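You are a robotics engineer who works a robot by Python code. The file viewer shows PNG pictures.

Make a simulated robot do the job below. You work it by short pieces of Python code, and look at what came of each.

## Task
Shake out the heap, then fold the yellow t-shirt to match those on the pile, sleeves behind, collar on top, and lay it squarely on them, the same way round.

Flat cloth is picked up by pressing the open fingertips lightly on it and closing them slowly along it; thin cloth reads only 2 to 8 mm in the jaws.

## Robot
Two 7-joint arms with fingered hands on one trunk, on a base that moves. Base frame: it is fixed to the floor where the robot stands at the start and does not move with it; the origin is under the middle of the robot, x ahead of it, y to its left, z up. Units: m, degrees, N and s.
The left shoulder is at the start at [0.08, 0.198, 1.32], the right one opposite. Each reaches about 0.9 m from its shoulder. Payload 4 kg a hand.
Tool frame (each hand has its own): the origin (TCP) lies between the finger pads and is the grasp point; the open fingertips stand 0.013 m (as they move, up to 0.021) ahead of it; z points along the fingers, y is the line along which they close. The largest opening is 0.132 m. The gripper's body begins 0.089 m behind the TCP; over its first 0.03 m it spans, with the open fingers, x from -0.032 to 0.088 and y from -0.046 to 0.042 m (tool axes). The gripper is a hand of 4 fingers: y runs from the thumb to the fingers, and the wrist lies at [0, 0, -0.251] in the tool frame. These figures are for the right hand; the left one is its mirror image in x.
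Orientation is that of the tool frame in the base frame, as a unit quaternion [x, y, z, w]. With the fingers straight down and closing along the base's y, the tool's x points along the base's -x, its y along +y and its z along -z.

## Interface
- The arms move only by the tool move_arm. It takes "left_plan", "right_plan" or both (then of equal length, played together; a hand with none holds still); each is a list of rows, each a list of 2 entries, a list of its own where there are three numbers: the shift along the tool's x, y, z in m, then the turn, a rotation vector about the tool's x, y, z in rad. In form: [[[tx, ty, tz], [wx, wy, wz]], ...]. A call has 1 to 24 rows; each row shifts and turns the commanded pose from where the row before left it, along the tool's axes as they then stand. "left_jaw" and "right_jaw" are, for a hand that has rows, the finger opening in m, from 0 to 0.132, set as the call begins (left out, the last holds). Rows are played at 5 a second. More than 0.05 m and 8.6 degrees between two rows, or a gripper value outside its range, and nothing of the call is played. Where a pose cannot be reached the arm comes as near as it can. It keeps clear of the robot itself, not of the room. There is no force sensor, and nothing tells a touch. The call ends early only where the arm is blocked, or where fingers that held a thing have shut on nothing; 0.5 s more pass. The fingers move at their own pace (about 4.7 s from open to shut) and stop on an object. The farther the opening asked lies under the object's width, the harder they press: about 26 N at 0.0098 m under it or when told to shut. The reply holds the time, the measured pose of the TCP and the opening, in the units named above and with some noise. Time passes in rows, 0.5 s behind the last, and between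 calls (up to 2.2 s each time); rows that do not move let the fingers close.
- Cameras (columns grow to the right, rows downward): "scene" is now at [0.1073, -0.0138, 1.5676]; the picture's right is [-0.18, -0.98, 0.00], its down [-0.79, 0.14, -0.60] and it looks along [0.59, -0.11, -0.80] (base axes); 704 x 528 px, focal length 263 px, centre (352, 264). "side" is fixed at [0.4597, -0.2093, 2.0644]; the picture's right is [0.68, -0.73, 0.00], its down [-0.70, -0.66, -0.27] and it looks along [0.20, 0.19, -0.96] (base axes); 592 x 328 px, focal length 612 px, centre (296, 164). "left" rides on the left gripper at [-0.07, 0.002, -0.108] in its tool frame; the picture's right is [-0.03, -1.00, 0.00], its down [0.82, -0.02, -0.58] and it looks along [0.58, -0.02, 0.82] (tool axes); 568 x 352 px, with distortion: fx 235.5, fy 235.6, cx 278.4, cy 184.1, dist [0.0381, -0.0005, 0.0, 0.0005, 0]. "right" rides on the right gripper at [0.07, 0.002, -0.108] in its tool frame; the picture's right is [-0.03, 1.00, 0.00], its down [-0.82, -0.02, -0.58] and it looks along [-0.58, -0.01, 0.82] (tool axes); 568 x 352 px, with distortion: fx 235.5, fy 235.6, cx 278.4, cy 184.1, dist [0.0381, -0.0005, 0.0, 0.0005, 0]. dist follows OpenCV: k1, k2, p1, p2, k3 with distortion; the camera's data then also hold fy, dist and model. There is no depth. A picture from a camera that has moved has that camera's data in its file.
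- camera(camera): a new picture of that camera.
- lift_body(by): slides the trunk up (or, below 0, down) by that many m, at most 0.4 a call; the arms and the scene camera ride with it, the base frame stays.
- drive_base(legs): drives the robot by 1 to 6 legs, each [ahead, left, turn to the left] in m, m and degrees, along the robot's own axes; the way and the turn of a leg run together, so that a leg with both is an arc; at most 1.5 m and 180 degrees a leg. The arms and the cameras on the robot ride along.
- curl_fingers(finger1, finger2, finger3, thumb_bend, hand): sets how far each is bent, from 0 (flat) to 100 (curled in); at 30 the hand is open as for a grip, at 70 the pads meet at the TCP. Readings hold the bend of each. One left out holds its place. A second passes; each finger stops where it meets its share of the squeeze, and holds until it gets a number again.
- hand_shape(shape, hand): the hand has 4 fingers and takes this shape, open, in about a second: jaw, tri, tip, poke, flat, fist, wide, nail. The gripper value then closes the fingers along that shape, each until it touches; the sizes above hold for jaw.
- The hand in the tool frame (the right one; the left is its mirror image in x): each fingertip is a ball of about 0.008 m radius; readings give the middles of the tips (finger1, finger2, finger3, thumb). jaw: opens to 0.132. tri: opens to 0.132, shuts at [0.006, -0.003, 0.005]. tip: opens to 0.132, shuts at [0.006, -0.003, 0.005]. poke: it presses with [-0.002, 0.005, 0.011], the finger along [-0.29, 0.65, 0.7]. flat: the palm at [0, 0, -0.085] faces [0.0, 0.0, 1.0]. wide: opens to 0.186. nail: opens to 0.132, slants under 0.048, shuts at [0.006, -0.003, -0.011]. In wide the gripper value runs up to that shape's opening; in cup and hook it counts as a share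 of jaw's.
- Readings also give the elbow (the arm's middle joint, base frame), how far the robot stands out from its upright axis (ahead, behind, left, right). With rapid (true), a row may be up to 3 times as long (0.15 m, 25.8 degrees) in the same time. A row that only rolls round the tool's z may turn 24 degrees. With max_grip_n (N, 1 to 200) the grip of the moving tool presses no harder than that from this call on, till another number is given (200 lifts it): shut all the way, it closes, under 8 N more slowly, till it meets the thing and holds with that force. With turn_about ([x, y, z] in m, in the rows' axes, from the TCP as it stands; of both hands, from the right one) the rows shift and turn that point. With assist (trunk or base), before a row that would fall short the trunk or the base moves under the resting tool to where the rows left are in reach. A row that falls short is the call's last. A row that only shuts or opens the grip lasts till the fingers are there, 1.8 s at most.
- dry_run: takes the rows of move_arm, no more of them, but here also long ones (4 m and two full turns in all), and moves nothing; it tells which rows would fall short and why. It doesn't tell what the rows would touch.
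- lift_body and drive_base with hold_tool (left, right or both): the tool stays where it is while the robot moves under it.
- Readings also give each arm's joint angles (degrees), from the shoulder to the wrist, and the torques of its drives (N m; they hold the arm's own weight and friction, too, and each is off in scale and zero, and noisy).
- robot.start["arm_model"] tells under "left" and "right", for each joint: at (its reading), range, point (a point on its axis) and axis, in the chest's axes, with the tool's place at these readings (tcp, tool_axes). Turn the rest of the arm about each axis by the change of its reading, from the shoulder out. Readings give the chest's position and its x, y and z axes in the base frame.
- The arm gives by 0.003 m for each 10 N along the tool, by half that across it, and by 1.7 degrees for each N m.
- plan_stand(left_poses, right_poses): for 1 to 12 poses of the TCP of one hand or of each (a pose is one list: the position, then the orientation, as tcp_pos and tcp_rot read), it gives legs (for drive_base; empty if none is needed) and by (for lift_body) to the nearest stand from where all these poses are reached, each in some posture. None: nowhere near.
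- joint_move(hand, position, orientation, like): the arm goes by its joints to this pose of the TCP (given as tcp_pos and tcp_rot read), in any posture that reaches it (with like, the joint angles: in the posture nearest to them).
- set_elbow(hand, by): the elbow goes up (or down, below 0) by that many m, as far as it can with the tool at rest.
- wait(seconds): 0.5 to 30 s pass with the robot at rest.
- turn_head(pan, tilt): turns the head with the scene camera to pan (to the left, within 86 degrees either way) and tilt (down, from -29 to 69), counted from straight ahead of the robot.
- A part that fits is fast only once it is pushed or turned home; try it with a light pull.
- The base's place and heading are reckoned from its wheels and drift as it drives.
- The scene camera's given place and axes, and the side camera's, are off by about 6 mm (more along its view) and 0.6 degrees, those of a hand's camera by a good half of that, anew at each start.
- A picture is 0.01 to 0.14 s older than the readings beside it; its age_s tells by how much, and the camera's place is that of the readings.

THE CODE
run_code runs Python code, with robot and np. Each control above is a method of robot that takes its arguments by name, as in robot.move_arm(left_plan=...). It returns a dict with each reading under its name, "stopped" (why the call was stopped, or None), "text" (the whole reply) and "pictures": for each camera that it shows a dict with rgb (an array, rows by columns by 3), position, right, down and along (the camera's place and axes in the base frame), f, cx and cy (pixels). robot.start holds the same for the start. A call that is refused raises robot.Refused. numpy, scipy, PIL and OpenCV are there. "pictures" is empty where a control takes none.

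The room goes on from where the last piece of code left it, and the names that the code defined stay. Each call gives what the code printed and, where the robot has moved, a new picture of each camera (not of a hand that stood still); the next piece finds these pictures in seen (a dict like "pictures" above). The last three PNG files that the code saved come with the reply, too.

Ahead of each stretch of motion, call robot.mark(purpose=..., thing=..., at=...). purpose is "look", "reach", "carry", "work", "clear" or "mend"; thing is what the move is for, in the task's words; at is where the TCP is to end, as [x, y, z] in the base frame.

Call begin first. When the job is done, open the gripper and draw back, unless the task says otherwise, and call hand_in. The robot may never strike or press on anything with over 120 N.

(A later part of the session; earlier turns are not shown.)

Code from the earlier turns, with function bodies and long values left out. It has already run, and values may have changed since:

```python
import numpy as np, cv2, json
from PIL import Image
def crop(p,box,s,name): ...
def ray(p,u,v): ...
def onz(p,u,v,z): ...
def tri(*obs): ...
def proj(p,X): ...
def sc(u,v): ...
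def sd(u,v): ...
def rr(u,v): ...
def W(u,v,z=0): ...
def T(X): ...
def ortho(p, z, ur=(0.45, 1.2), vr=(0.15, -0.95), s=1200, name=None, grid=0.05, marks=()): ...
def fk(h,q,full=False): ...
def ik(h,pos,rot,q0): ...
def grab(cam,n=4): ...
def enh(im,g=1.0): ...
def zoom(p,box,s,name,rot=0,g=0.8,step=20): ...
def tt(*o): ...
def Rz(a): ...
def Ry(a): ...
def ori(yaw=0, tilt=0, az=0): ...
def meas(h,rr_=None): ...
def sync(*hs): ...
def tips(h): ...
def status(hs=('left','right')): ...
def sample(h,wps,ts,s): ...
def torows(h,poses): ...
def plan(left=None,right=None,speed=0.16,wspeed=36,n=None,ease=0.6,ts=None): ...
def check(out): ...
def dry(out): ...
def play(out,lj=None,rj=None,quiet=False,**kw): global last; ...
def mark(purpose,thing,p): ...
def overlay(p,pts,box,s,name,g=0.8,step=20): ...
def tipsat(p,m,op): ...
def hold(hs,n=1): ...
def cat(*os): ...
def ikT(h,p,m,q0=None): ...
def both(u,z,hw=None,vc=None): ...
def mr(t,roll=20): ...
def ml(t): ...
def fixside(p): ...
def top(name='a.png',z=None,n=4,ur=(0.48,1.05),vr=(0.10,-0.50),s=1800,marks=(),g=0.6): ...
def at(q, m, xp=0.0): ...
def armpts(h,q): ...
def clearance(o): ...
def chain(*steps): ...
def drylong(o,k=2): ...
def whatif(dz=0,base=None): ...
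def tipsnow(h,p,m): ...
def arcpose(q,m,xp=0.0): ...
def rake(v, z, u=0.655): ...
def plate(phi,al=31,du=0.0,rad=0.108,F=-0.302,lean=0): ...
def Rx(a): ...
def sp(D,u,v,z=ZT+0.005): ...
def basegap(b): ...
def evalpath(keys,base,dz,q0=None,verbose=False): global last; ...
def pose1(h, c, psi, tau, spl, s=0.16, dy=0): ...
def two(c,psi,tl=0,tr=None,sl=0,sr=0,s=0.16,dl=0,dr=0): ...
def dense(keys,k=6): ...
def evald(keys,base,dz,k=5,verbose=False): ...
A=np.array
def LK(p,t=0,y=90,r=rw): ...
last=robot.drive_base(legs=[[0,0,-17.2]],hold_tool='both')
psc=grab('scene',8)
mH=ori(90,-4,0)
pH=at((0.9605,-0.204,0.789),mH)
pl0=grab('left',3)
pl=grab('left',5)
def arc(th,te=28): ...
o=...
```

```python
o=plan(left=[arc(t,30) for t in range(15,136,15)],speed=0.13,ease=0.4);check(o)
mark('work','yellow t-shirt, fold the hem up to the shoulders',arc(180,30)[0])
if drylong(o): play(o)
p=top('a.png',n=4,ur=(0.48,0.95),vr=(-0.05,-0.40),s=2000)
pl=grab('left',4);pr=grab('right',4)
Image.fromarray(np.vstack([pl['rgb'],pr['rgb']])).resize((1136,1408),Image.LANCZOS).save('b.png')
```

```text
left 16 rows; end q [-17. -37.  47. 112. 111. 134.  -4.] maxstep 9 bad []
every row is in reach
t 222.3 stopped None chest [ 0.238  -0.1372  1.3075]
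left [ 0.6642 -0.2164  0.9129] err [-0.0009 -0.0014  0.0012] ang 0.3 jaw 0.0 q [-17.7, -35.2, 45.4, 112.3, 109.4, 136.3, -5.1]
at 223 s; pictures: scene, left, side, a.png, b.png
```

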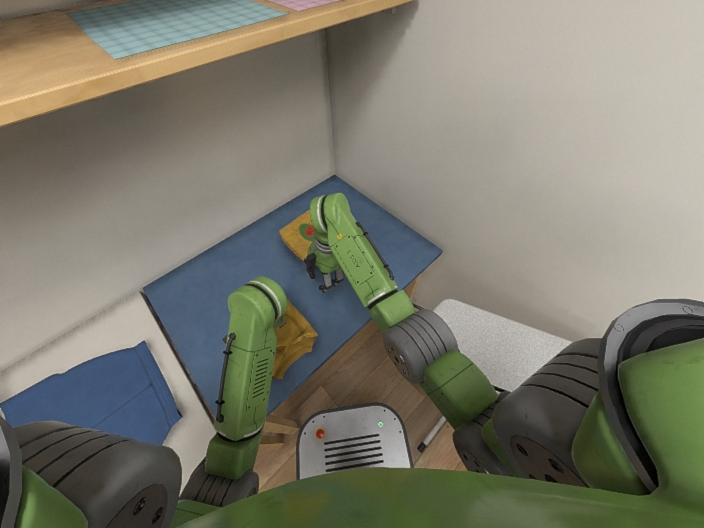

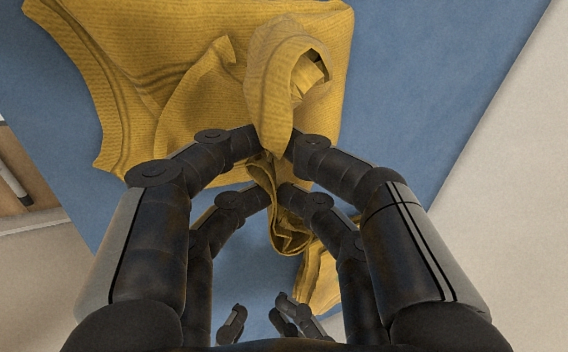

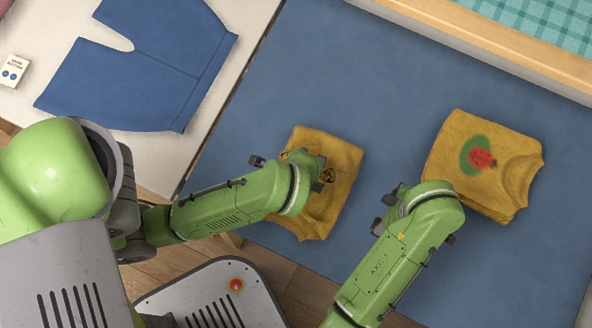

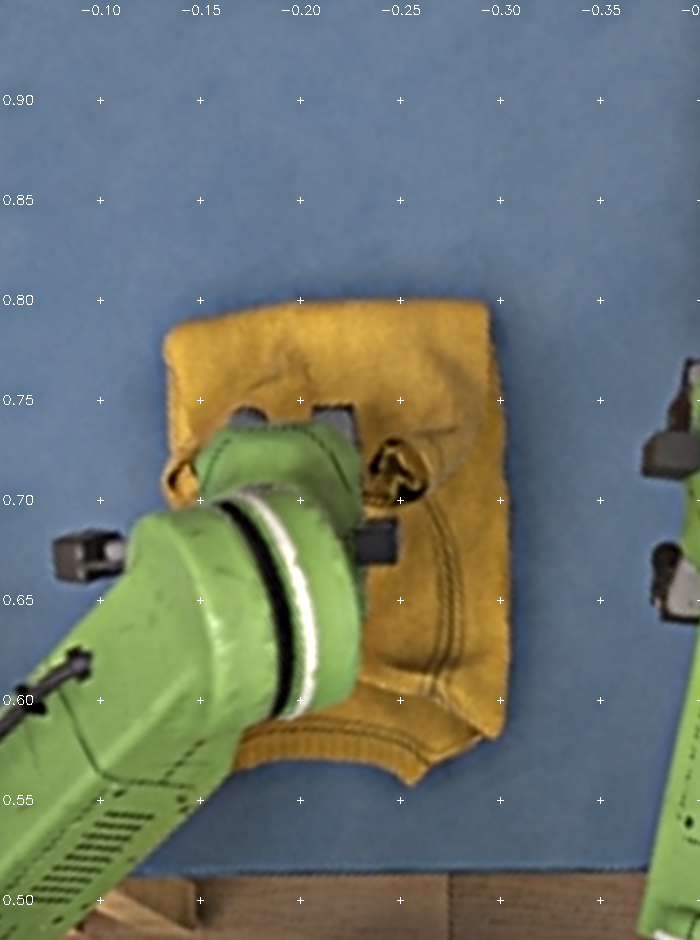

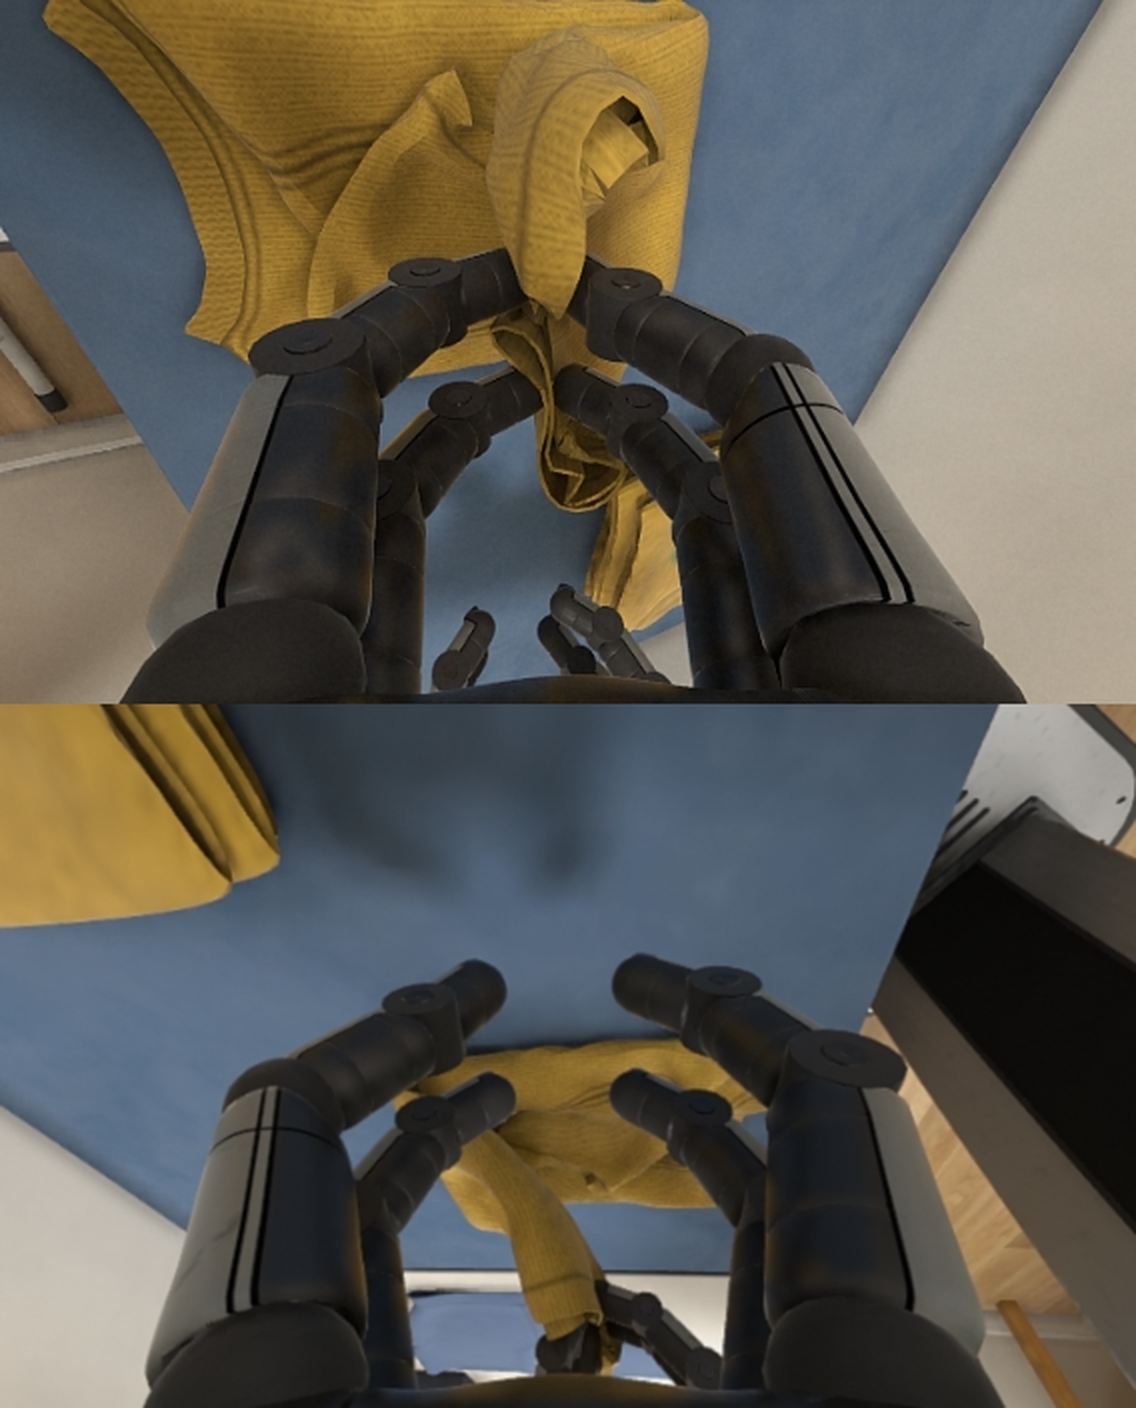

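```python
o=plan(left=[arc(t,30) for t in (150,165,180)],speed=0.09,ease=0.5);check(o)
play(o)
print(tips('left'))
p=top('a.png',n=4,ur=(0.48,0.88),vr=(-0.05,-0.40),s=2400)
pl=grab('left',4);pr=grab('right',4)
Image.fromarray(np.vstack([pl['rgb'],pr['rgb']])).resize((1136,1408),Image.LANCZOS).save('b.png')
psc=grab('scene',6);zoom(psc,(215,280,345,400),8,'c.png')
```

```text
left 7 rows; end q [-35. -35.  24. 114. 116. 110.  33.] maxstep 7 bad []
t 225.2 stopped None chest [ 0.2377 -0.1372  1.3075]
left [ 0.6143 -0.2198  0.8094] err [-0.0002 -0.0018  0.0011] ang 0.3 jaw 0.0 q [-34.7, -34.7, 22.7, 114.3, 116.2, 110.6, 32.5]
[[ 0.6044 -0.2029  0.7984]
 [ 0.6083 -0.2373  0.8004]
 [ 0.6223 -0.2377  0.8068]
 [ 0.6186 -0.2007  0.8055]]
at 226 s; pictures: scene, left, side, a.png, b.png, c.png
```

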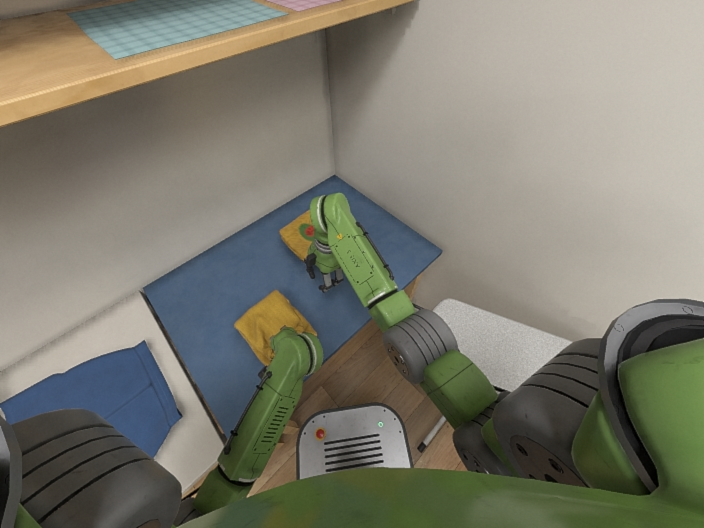

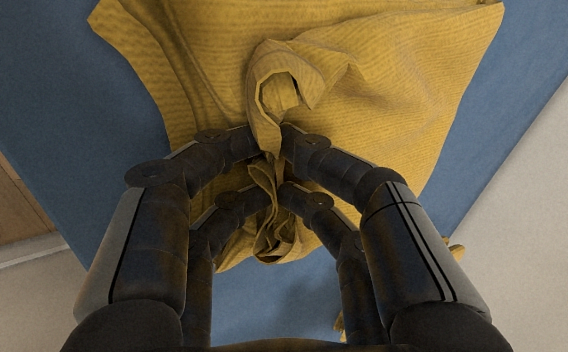

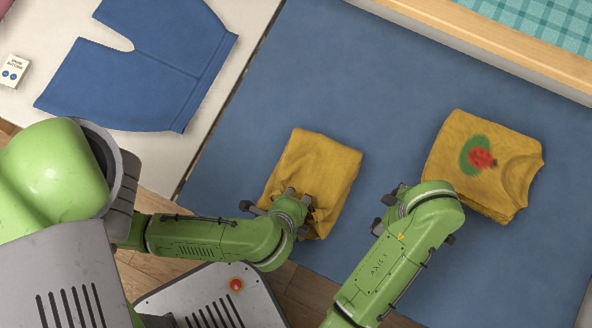

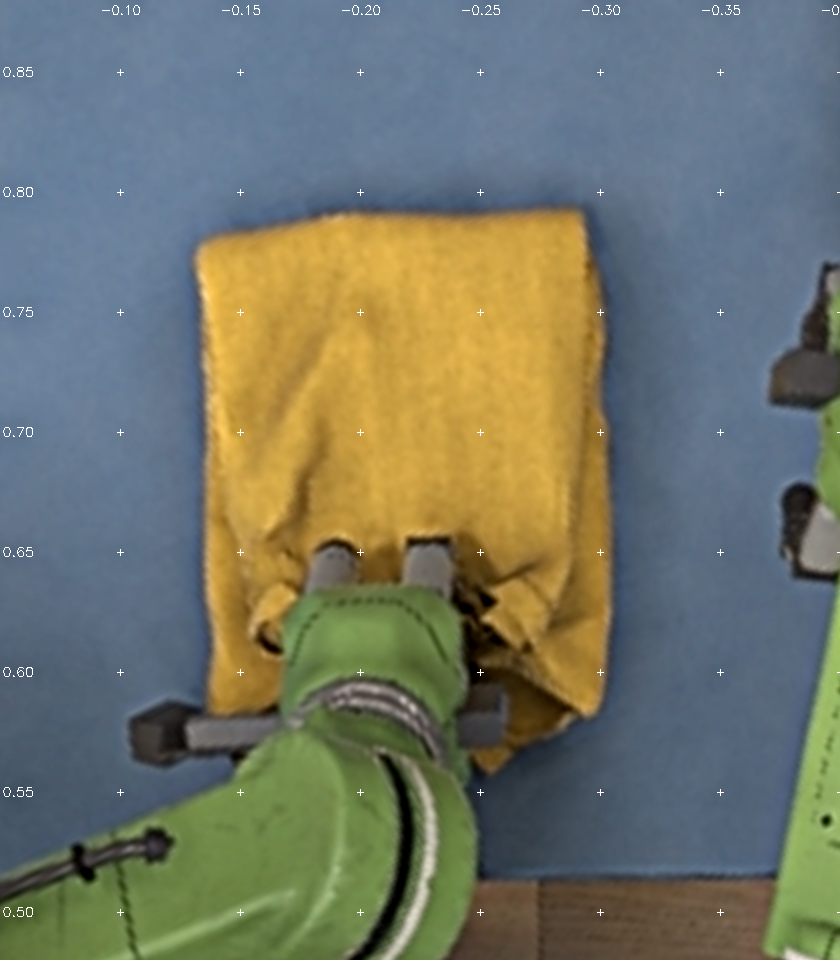

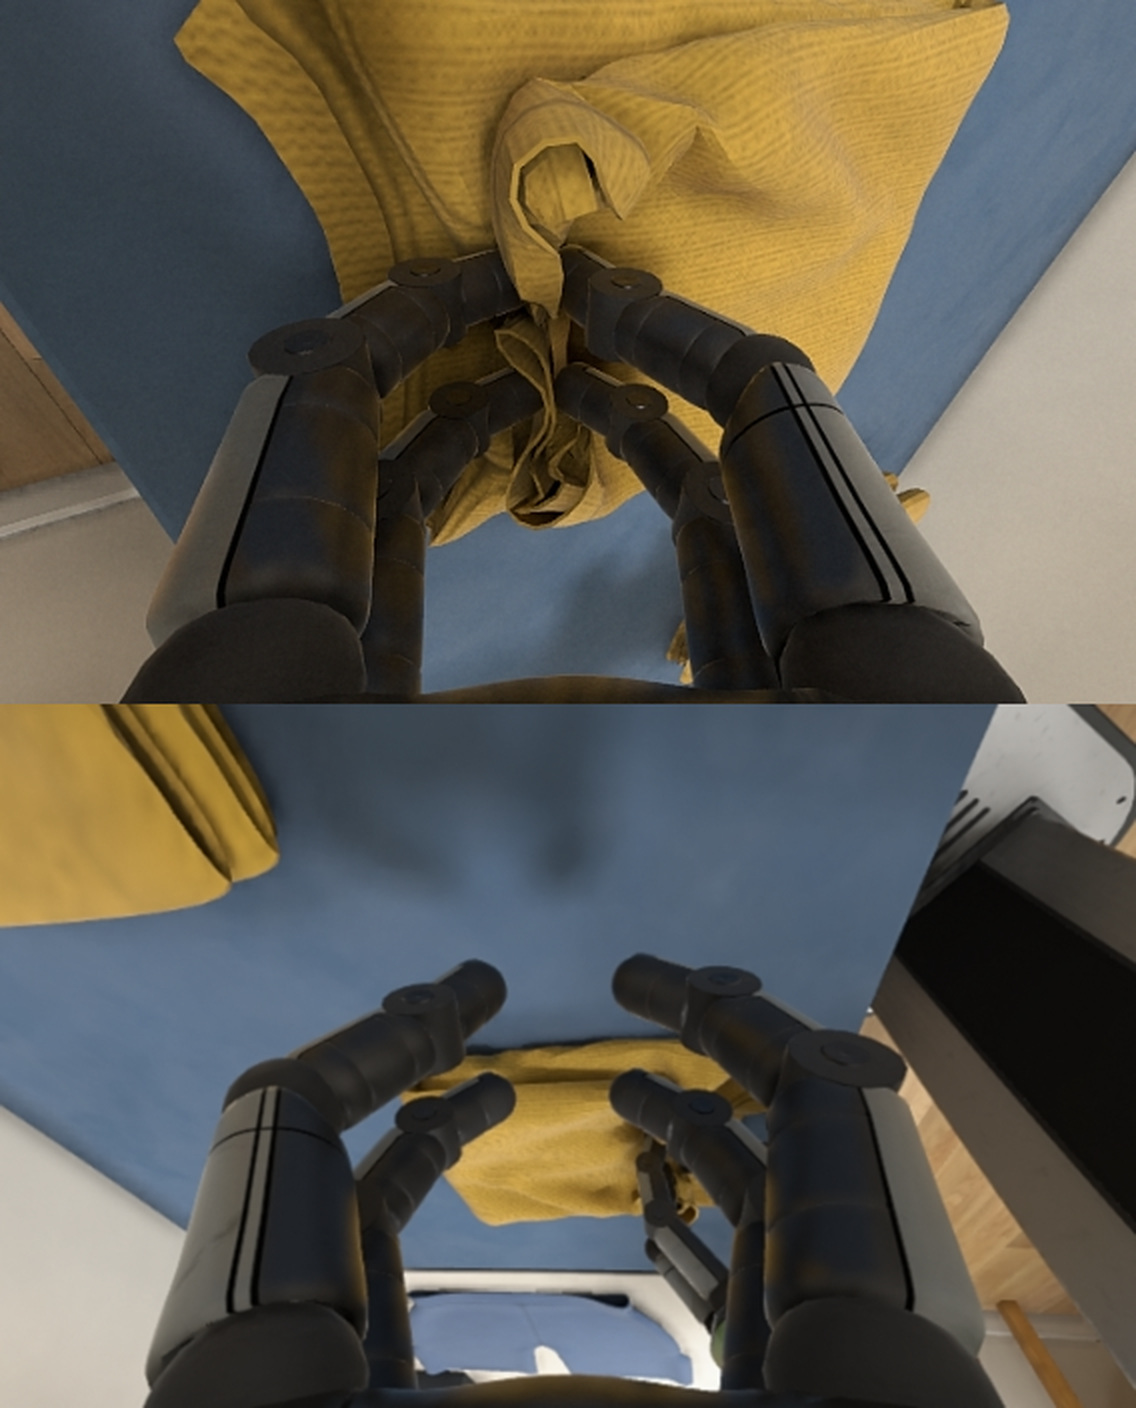

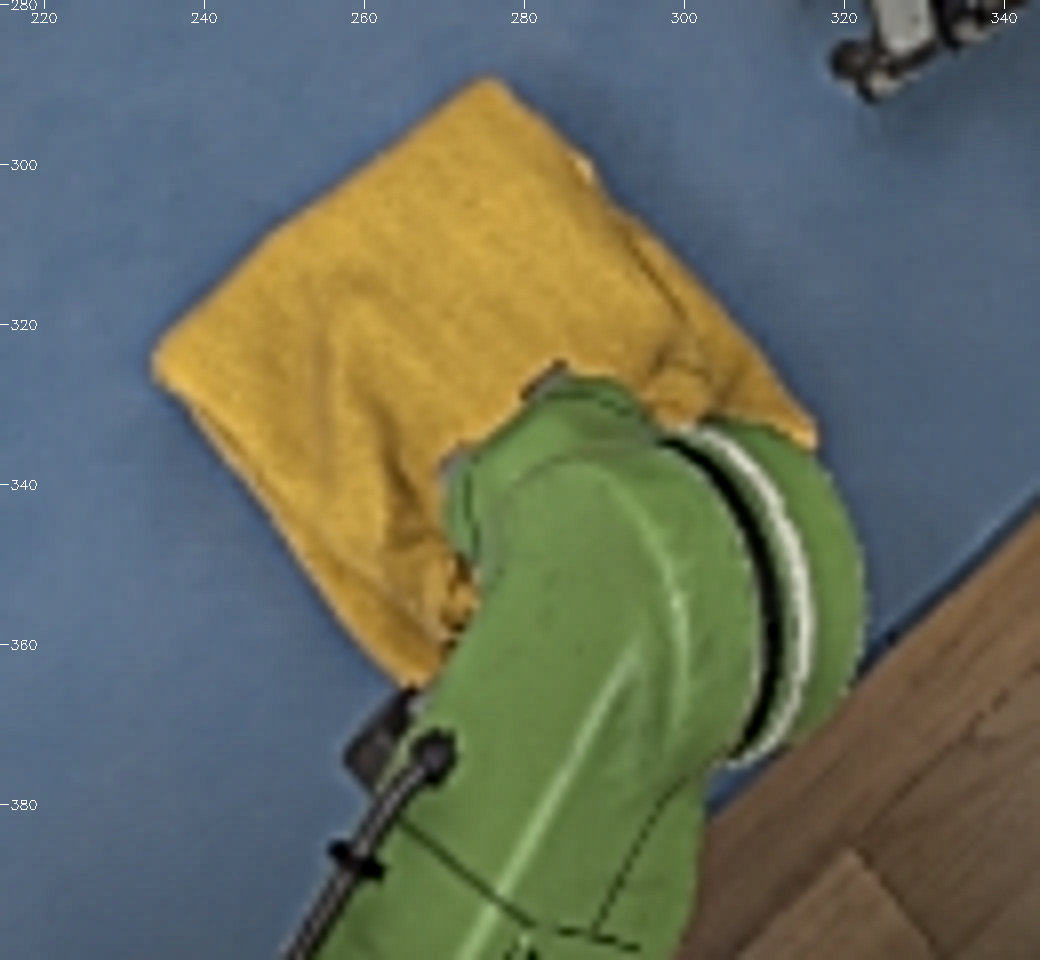

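```python
def fart(q,m,g):  # TCP for the far tip pair's middle at q, tip gap g
    y=m[:,1]*np.sign(m[0,1]);return A(q)-m@A([0,0,0.005])-y*g/2
ms=[ori(92,t,0) for t in(22,14,8,4,2,2)]
oA=plan(left=[(fart((0.619,-0.218,0.806),ms[0],0.024),ms[0]),(fart((0.617,-0.218,0.805),ms[1],0.036),ms[1])],n=4,ease=0.3)
check(oA)
mark('clear','hem of the yellow t-shirt, stroke it flat',(0.56,-0.218,0.86))
play(oA,lj=0.022,quiet=True);print(tips('left'))
oB=plan(left=[(fart((0.60,-0.218,0.804),ms[2],0.038),ms[2]),(fart((0.583,-0.218,0.804),ms[3],0.038),ms[3]),(fart((0.572,-0.218,0.815),ms[4],0.038),ms[4]),(A([0.58,-0.216,0.865]),ori(85,4,0))],speed=0.08)
check(oB);clearance(oB)
if drylong(oB): play(oB)
p=top('a.png',n=4,ur=(0.48,0.88),vr=(-0.05,-0.40),s=2400)
pl=grab('left',4);pr=grab('right',4)
Image.fromarray(np.vstack([pl['rgb'],pr['rgb']])).resize((1136,1408),Image.LANCZOS).save('b.png')
```

```text
left 4 rows; end q [-23. -33.  28. 112. 125. 123.  15.] maxstep 5 bad []
[[ 0.5875 -0.202   0.7981]
 [ 0.5858 -0.239   0.798 ]
 [ 0.6148 -0.237   0.8047]
 [ 0.6142 -0.2007  0.8053]]
left 7 rows; end q [-18. -40.  49. 106. 116. 148. -13.] maxstep 6 bad []
clearance [0.099, 0.098, 0.096, 0.091, 0.089, 0.09, 0.092]
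every row is in reach
t 229.2 stopped None chest [ 0.2382 -0.1374  1.3075]
left [ 0.58   -0.217   0.8651] err [ 0.     -0.001   0.0001] ang 0.2 jaw 0.0223 q [-18.3, -39.7, 48.1, 107.2, 115.4, 148.9, -14.0]
at 229 s; pictures: scene, left, side, a.png, b.png
```

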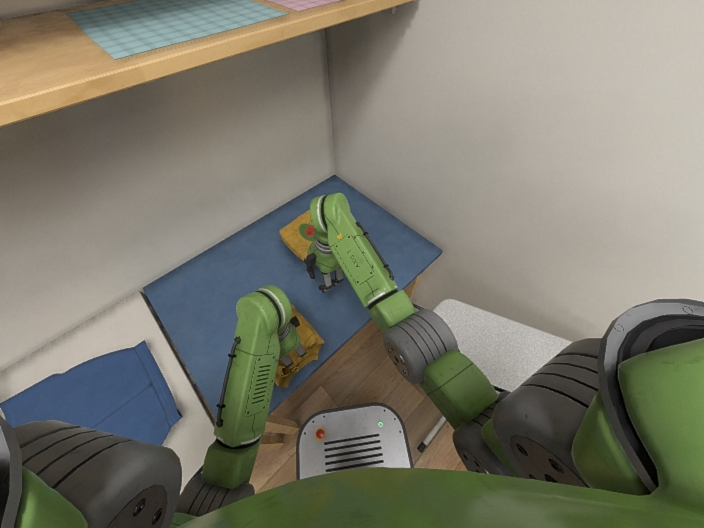

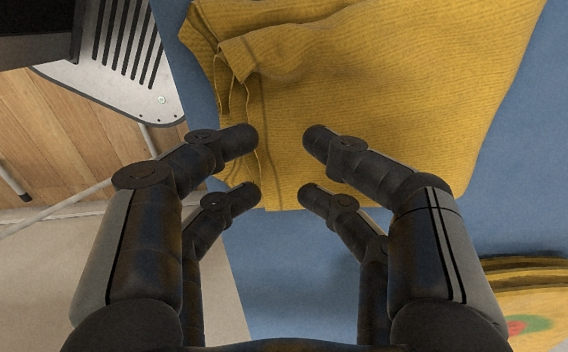

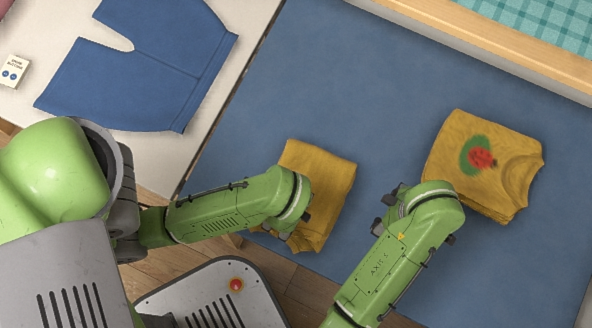

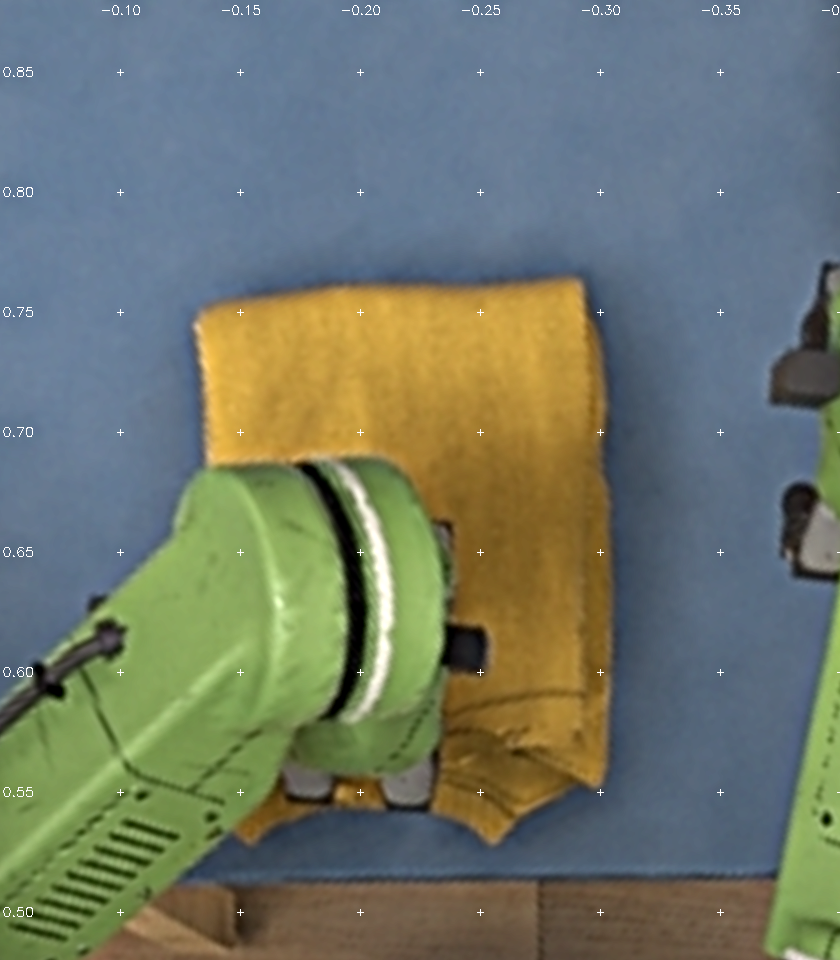

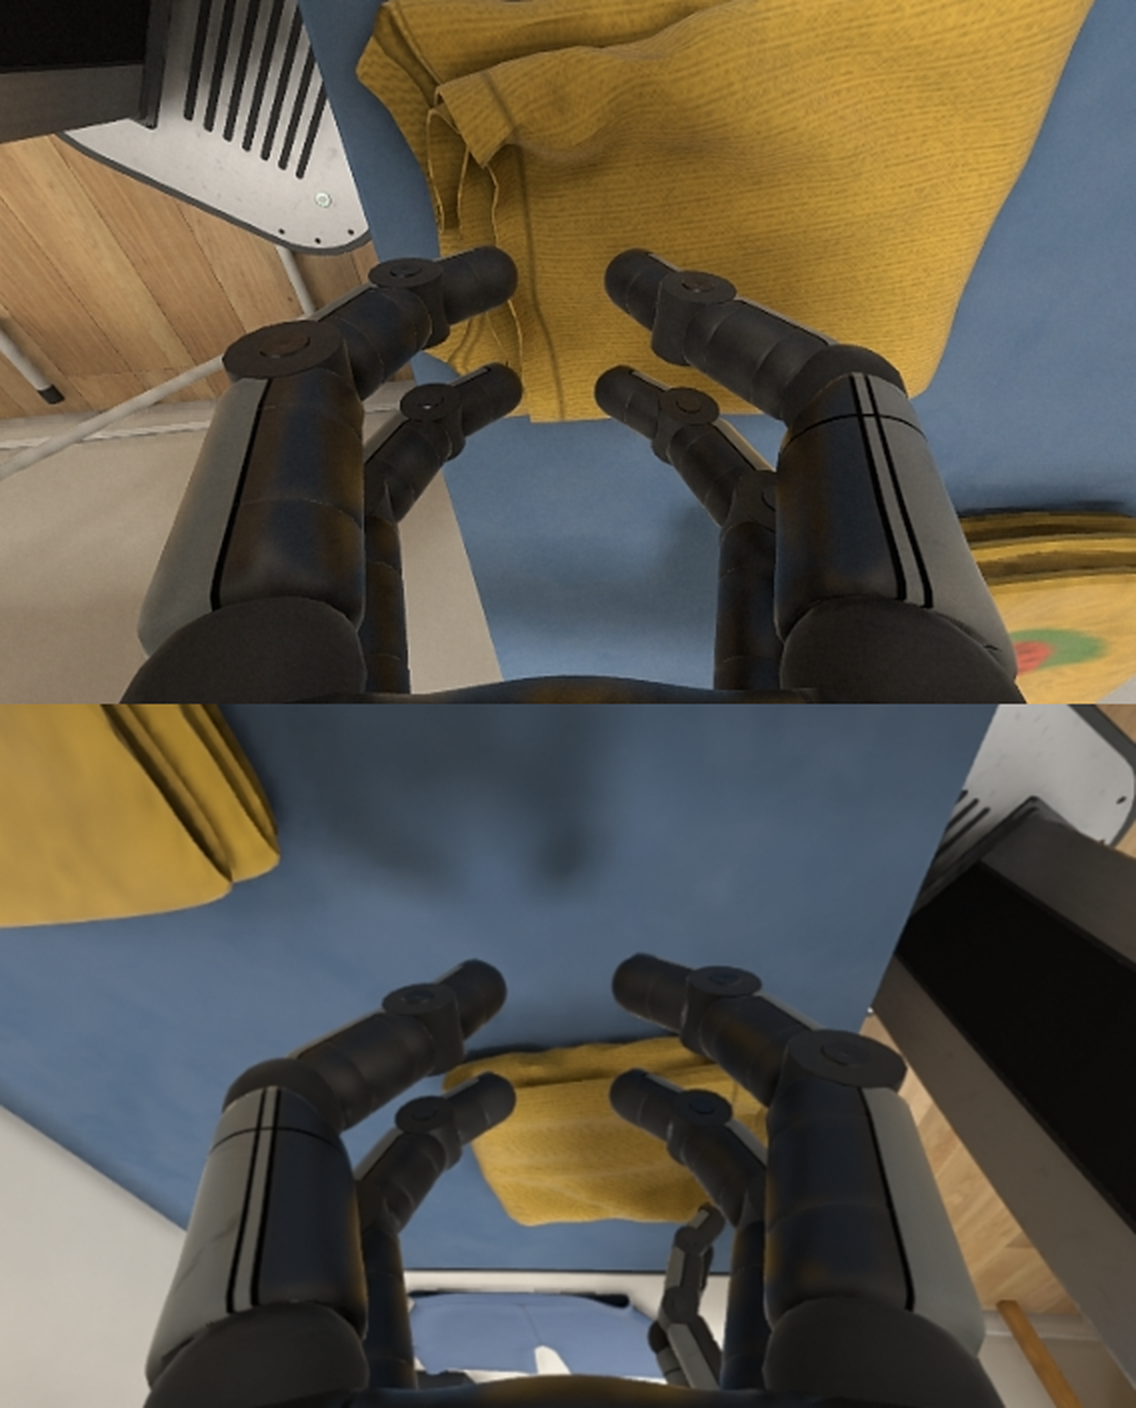

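```python
pl=grab('left',8);zoom(pl,(160,0,380,150),6,'a.png')
psc=grab('scene',8);zoom(psc,(255,330,335,395),13,'b.png')
pr=grab('right',8);zoom(pr,(300,150,400,280),9,'c.png')
for z in(0.795,0.805,0.815):
    print(z,[T(onz(pl,a,b,z)).round(3).tolist() for a,b in[(241,83),(218,45),(300,52),(325,25),(246,105)]])
```

```text
0.795 [[0.562, -0.182, 0.795], [0.551, -0.159, 0.795], [0.604, -0.166, 0.795], [0.619, -0.153, 0.795], [0.563, -0.198, 0.795]]
0.805 [[0.563, -0.18, 0.805], [0.552, -0.158, 0.805], [0.602, -0.165, 0.805], [0.617, -0.153, 0.805], [0.564, -0.195, 0.805]]
0.815 [[0.564, -0.178, 0.815], [0.554, -0.158, 0.815], [0.601, -0.164, 0.815], [0.615, -0.152, 0.815], [0.565, -0.192, 0.815]]
at 229 s; pictures: a.png, b.png, c.png
```

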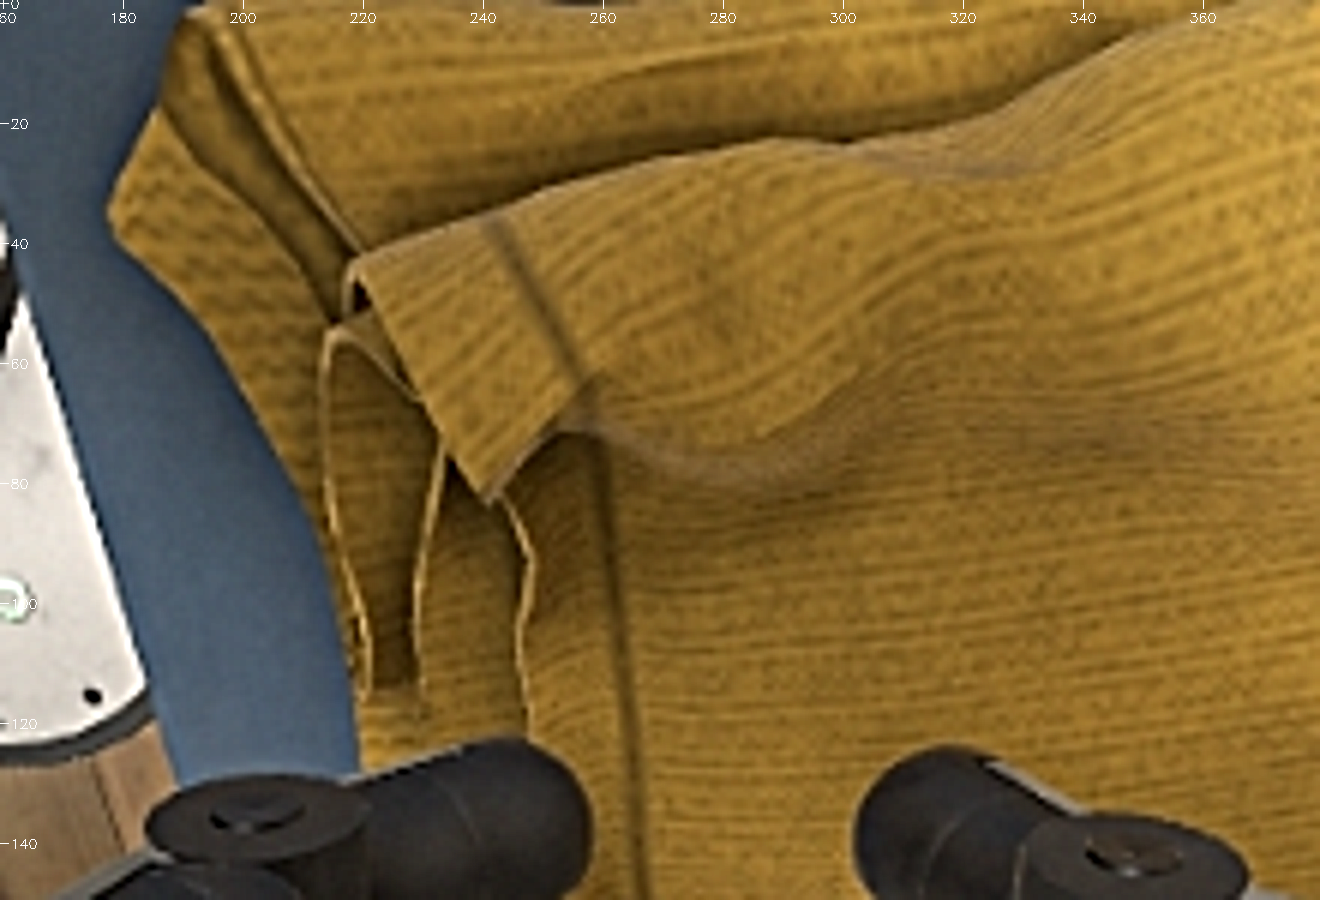

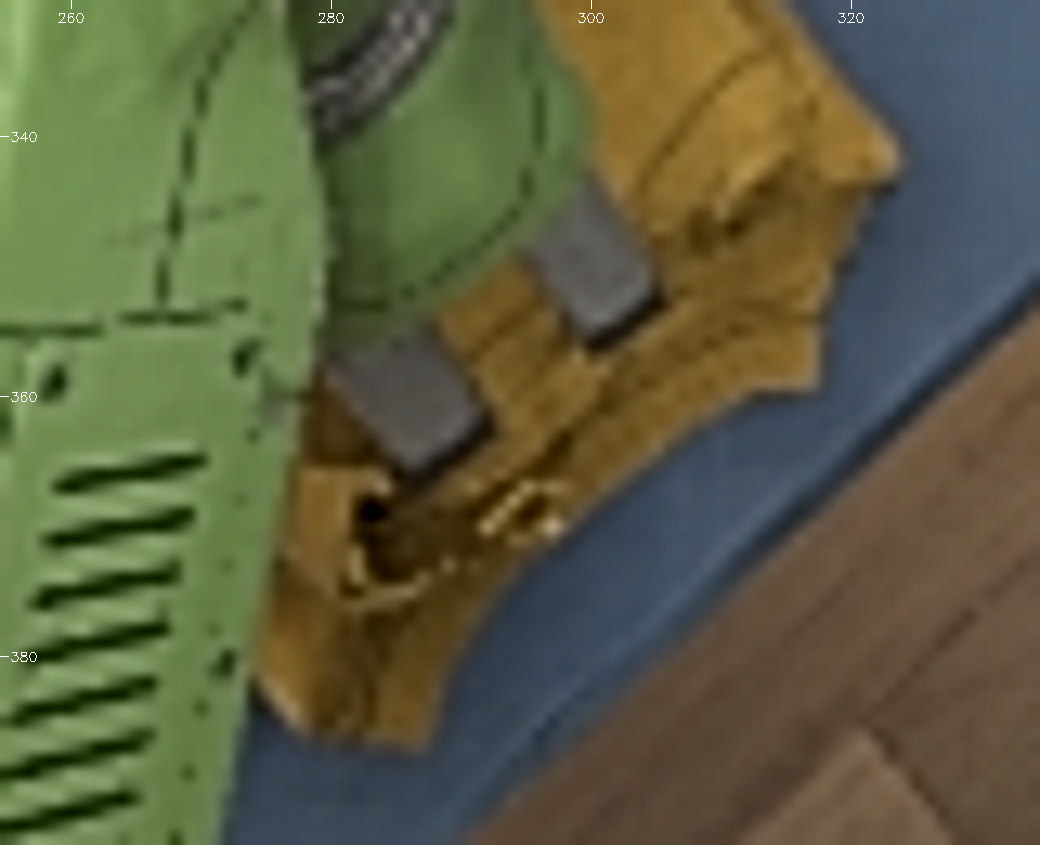

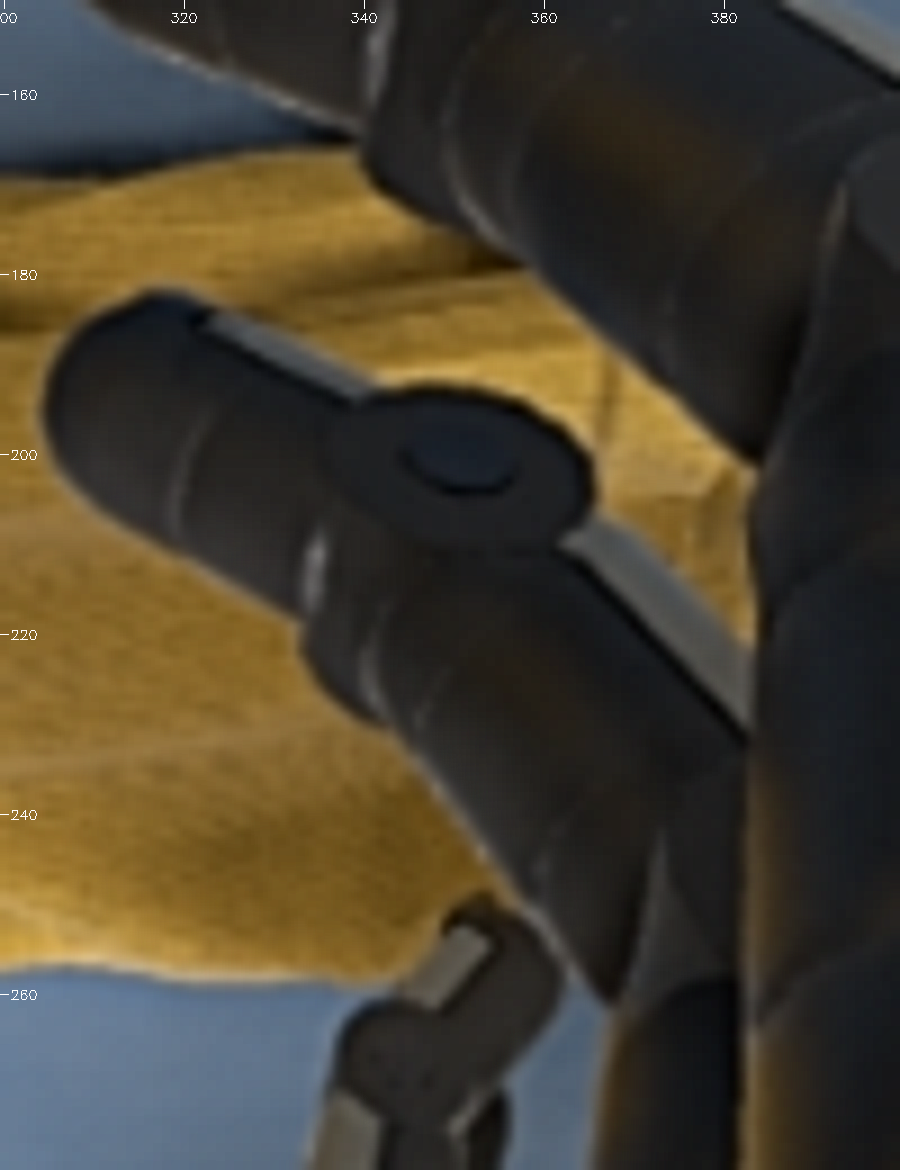

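```python
print(tt((pl,241,83),(psc,284,366)),tt((pl,218,45),(psc,281,373)))
mB=ori(88,7,-10)
mP=ori(93,-3,3)
L=[(at((0.586,-0.199,0.83),mB,-0.018),mB),(at((0.586,-0.197,0.808),mB,-0.018),mB),(at((0.585,-0.17,0.8065),mB,-0.018),mB),(at((0.584,-0.142,0.805),mB,-0.018),mB),(at((0.59,-0.122,0.816),mB,-0.018),mB)]
oA=plan(left=L,speed=0.07,ease=0.4);check(oA);clearance(oA);print(tipsnow('left',*L[1]))
mark('mend','curled hem corner of the yellow t-shirt',L[-1][0])
if drylong(oA): play(oA,quiet=True)
oB=plan(left=[(A([0.63,-0.135,0.855]),mB),(A([0.735,-0.134,0.875]),mP)],right=[(A([0.69,-0.36,0.895]),ori(88,5,60)),(A([0.742,-0.298,0.875]),mP)],speed=0.13)
check(oB);clearance(oB)
mark('reach','folded yellow t-shirt, corners of the fold',(0.735,-0.134,0.80))
if drylong(oB): play(oB,lj=0.05,rj=0.05)
p=top('a.png',n=4,ur=(0.48,0.88),vr=(-0.05,-0.40),s=2400)
pl=grab('left',4);pr=grab('right',4)
Image.fromarray(np.vstack([pl['rgb'],pr['rgb']])).resize((1136,1408),Image.LANCZOS).save('b.png')
```

```text
(array([ 0.564 , -0.1829,  0.8044]), [0.0026, 0.0026]) (array([ 0.5539, -0.1637,  0.8063]), [0.0055, 0.0055])
left 10 rows; end q [ -3. -45.  32. 120. 132. 125.  -8.] maxstep 5 bad []
clearance [0.094, 0.097, 0.1, 0.105, 0.115, 0.132, 0.147, 0.159, 0.168, 0.175]
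[[ 0.5682 -0.1966  0.8061]
 [ 0.566  -0.232   0.8062]
 [ 0.6031 -0.2335  0.8111]
 [ 0.6054 -0.1971  0.8108]]
every row is in reach
left 7 rows; end q [ 16. -25.  61.  77. 114. 156. -45.] maxstep 10 bad []
right 7 rows; end q [-40.  33.  39.  21. 140. 118. -38.] maxstep 7 bad []
clearance [0.165, 0.148, 0.125, 0.101, 0.079, 0.063, 0.054]
every row is in reach
t 234.3 stopped None chest [ 0.239  -0.1368  1.3111]
left [ 0.7348 -0.1344  0.875 ] err [-0.0002 -0.0004  0.    ] ang 0.2 jaw 0.0502 q [16.4, -22.8, 55.6, 81.4, 110.9, 159.8, -48.3]
right [ 0.7421 -0.2981  0.8753] err [ 0.0001 -0.0001  0.0003] ang 0.3 jaw 0.0493 q [-39.9, 32.6, 37.7, 22.8, 140.2, 118.3, -38.4]
at 234 s; pictures: scene, right, left, side, a.png, b.png
```

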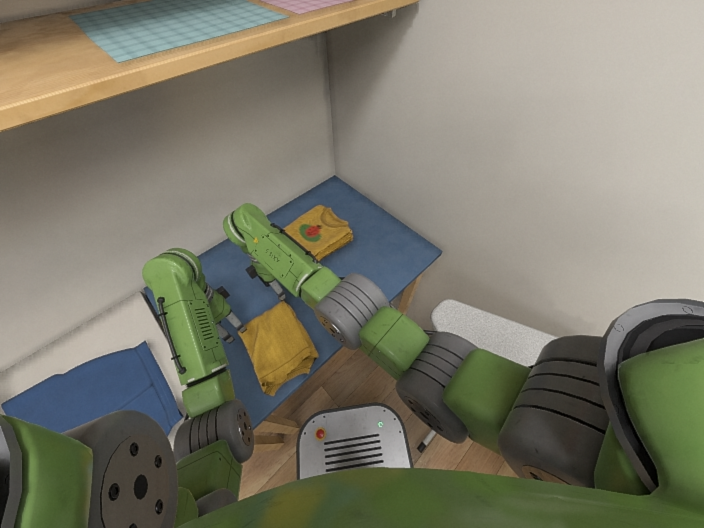

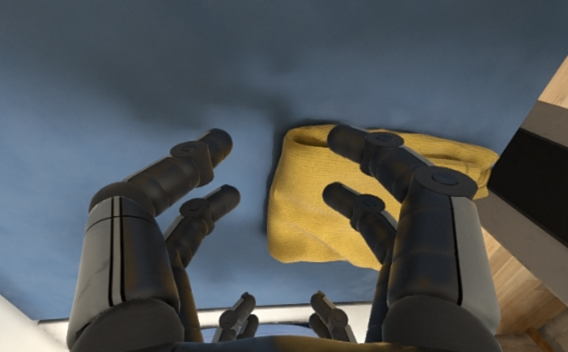

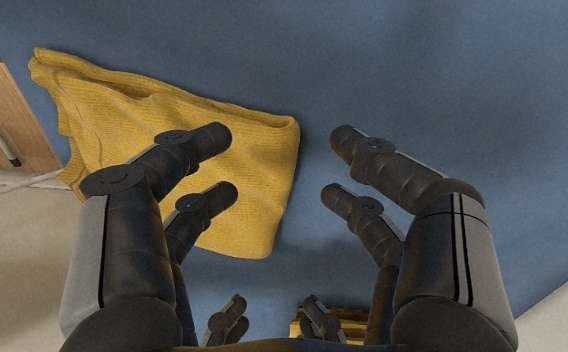

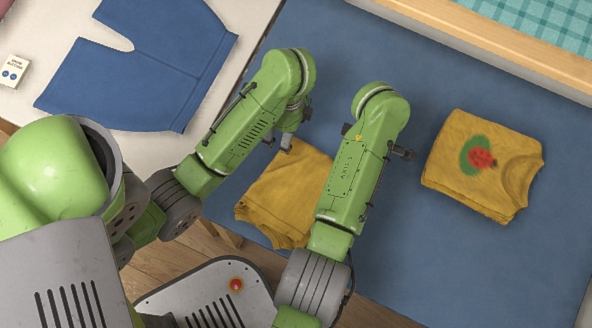

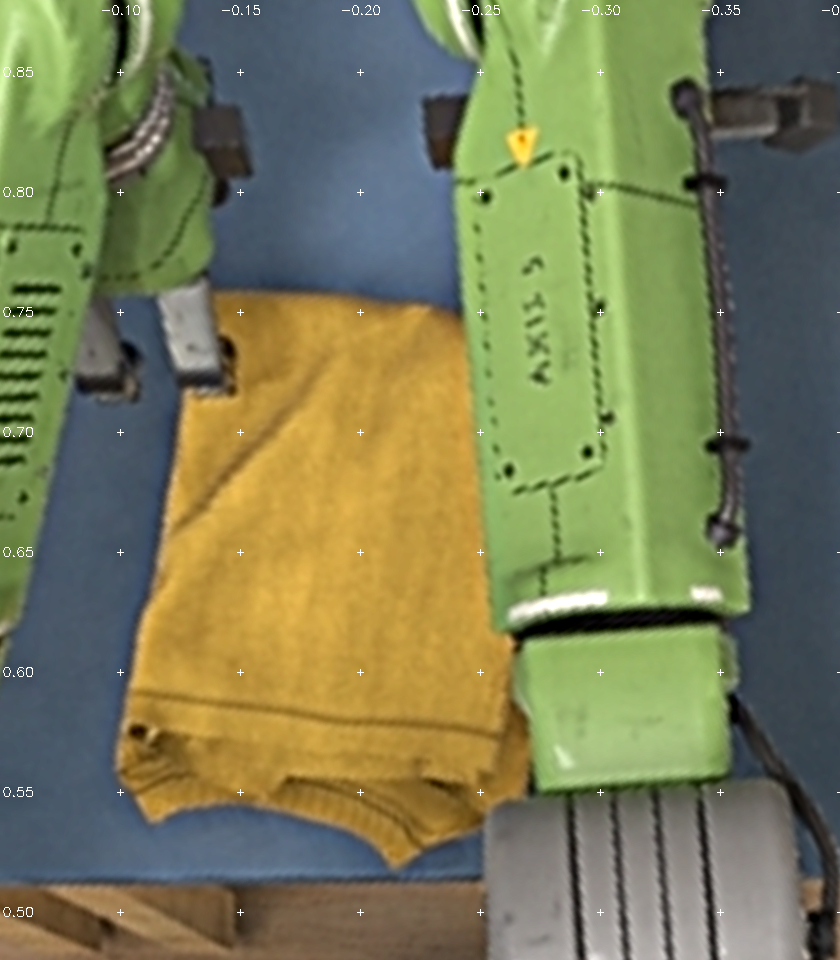

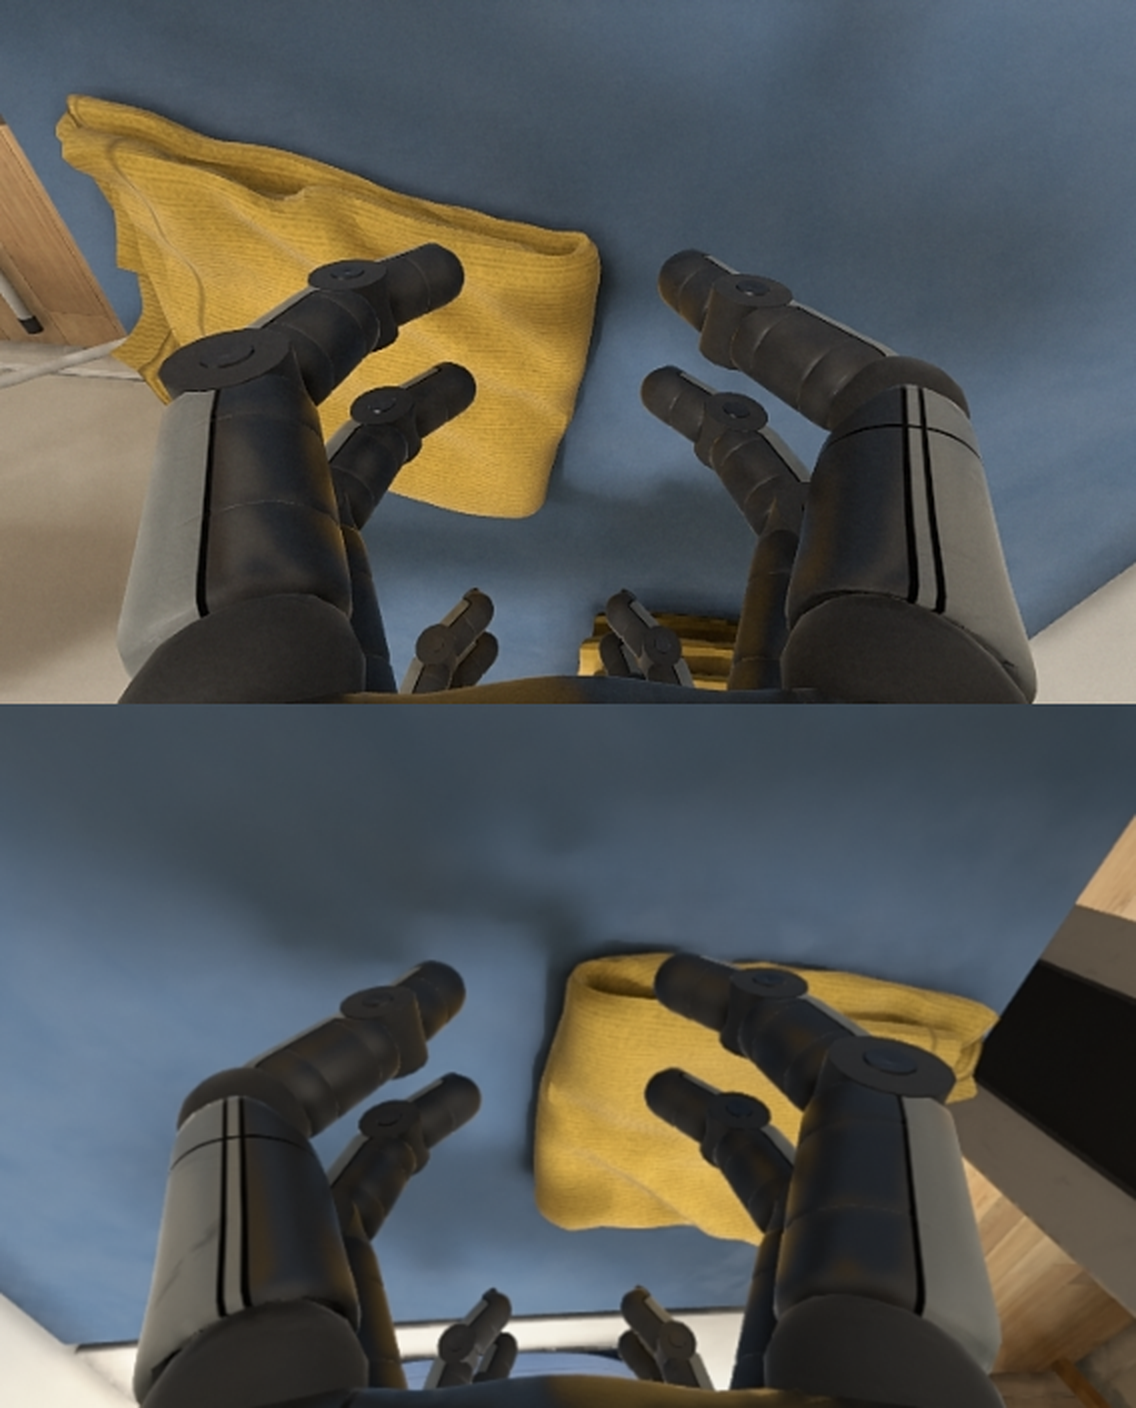

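```python
pl=grab('left',8);pr=grab('right',8);psc=grab('scene',8);sdf=fixside(grab('side',8))
zoom(pl,(180,90,330,280),6,'a.png',step=10);zoom(pr,(240,105,390,285),6,'b.png',step=10);zoom(psc,(228,292,330,402),9,'c.png',step=10)
```

```text
at 234 s; pictures: a.png, b.png, c.png
```

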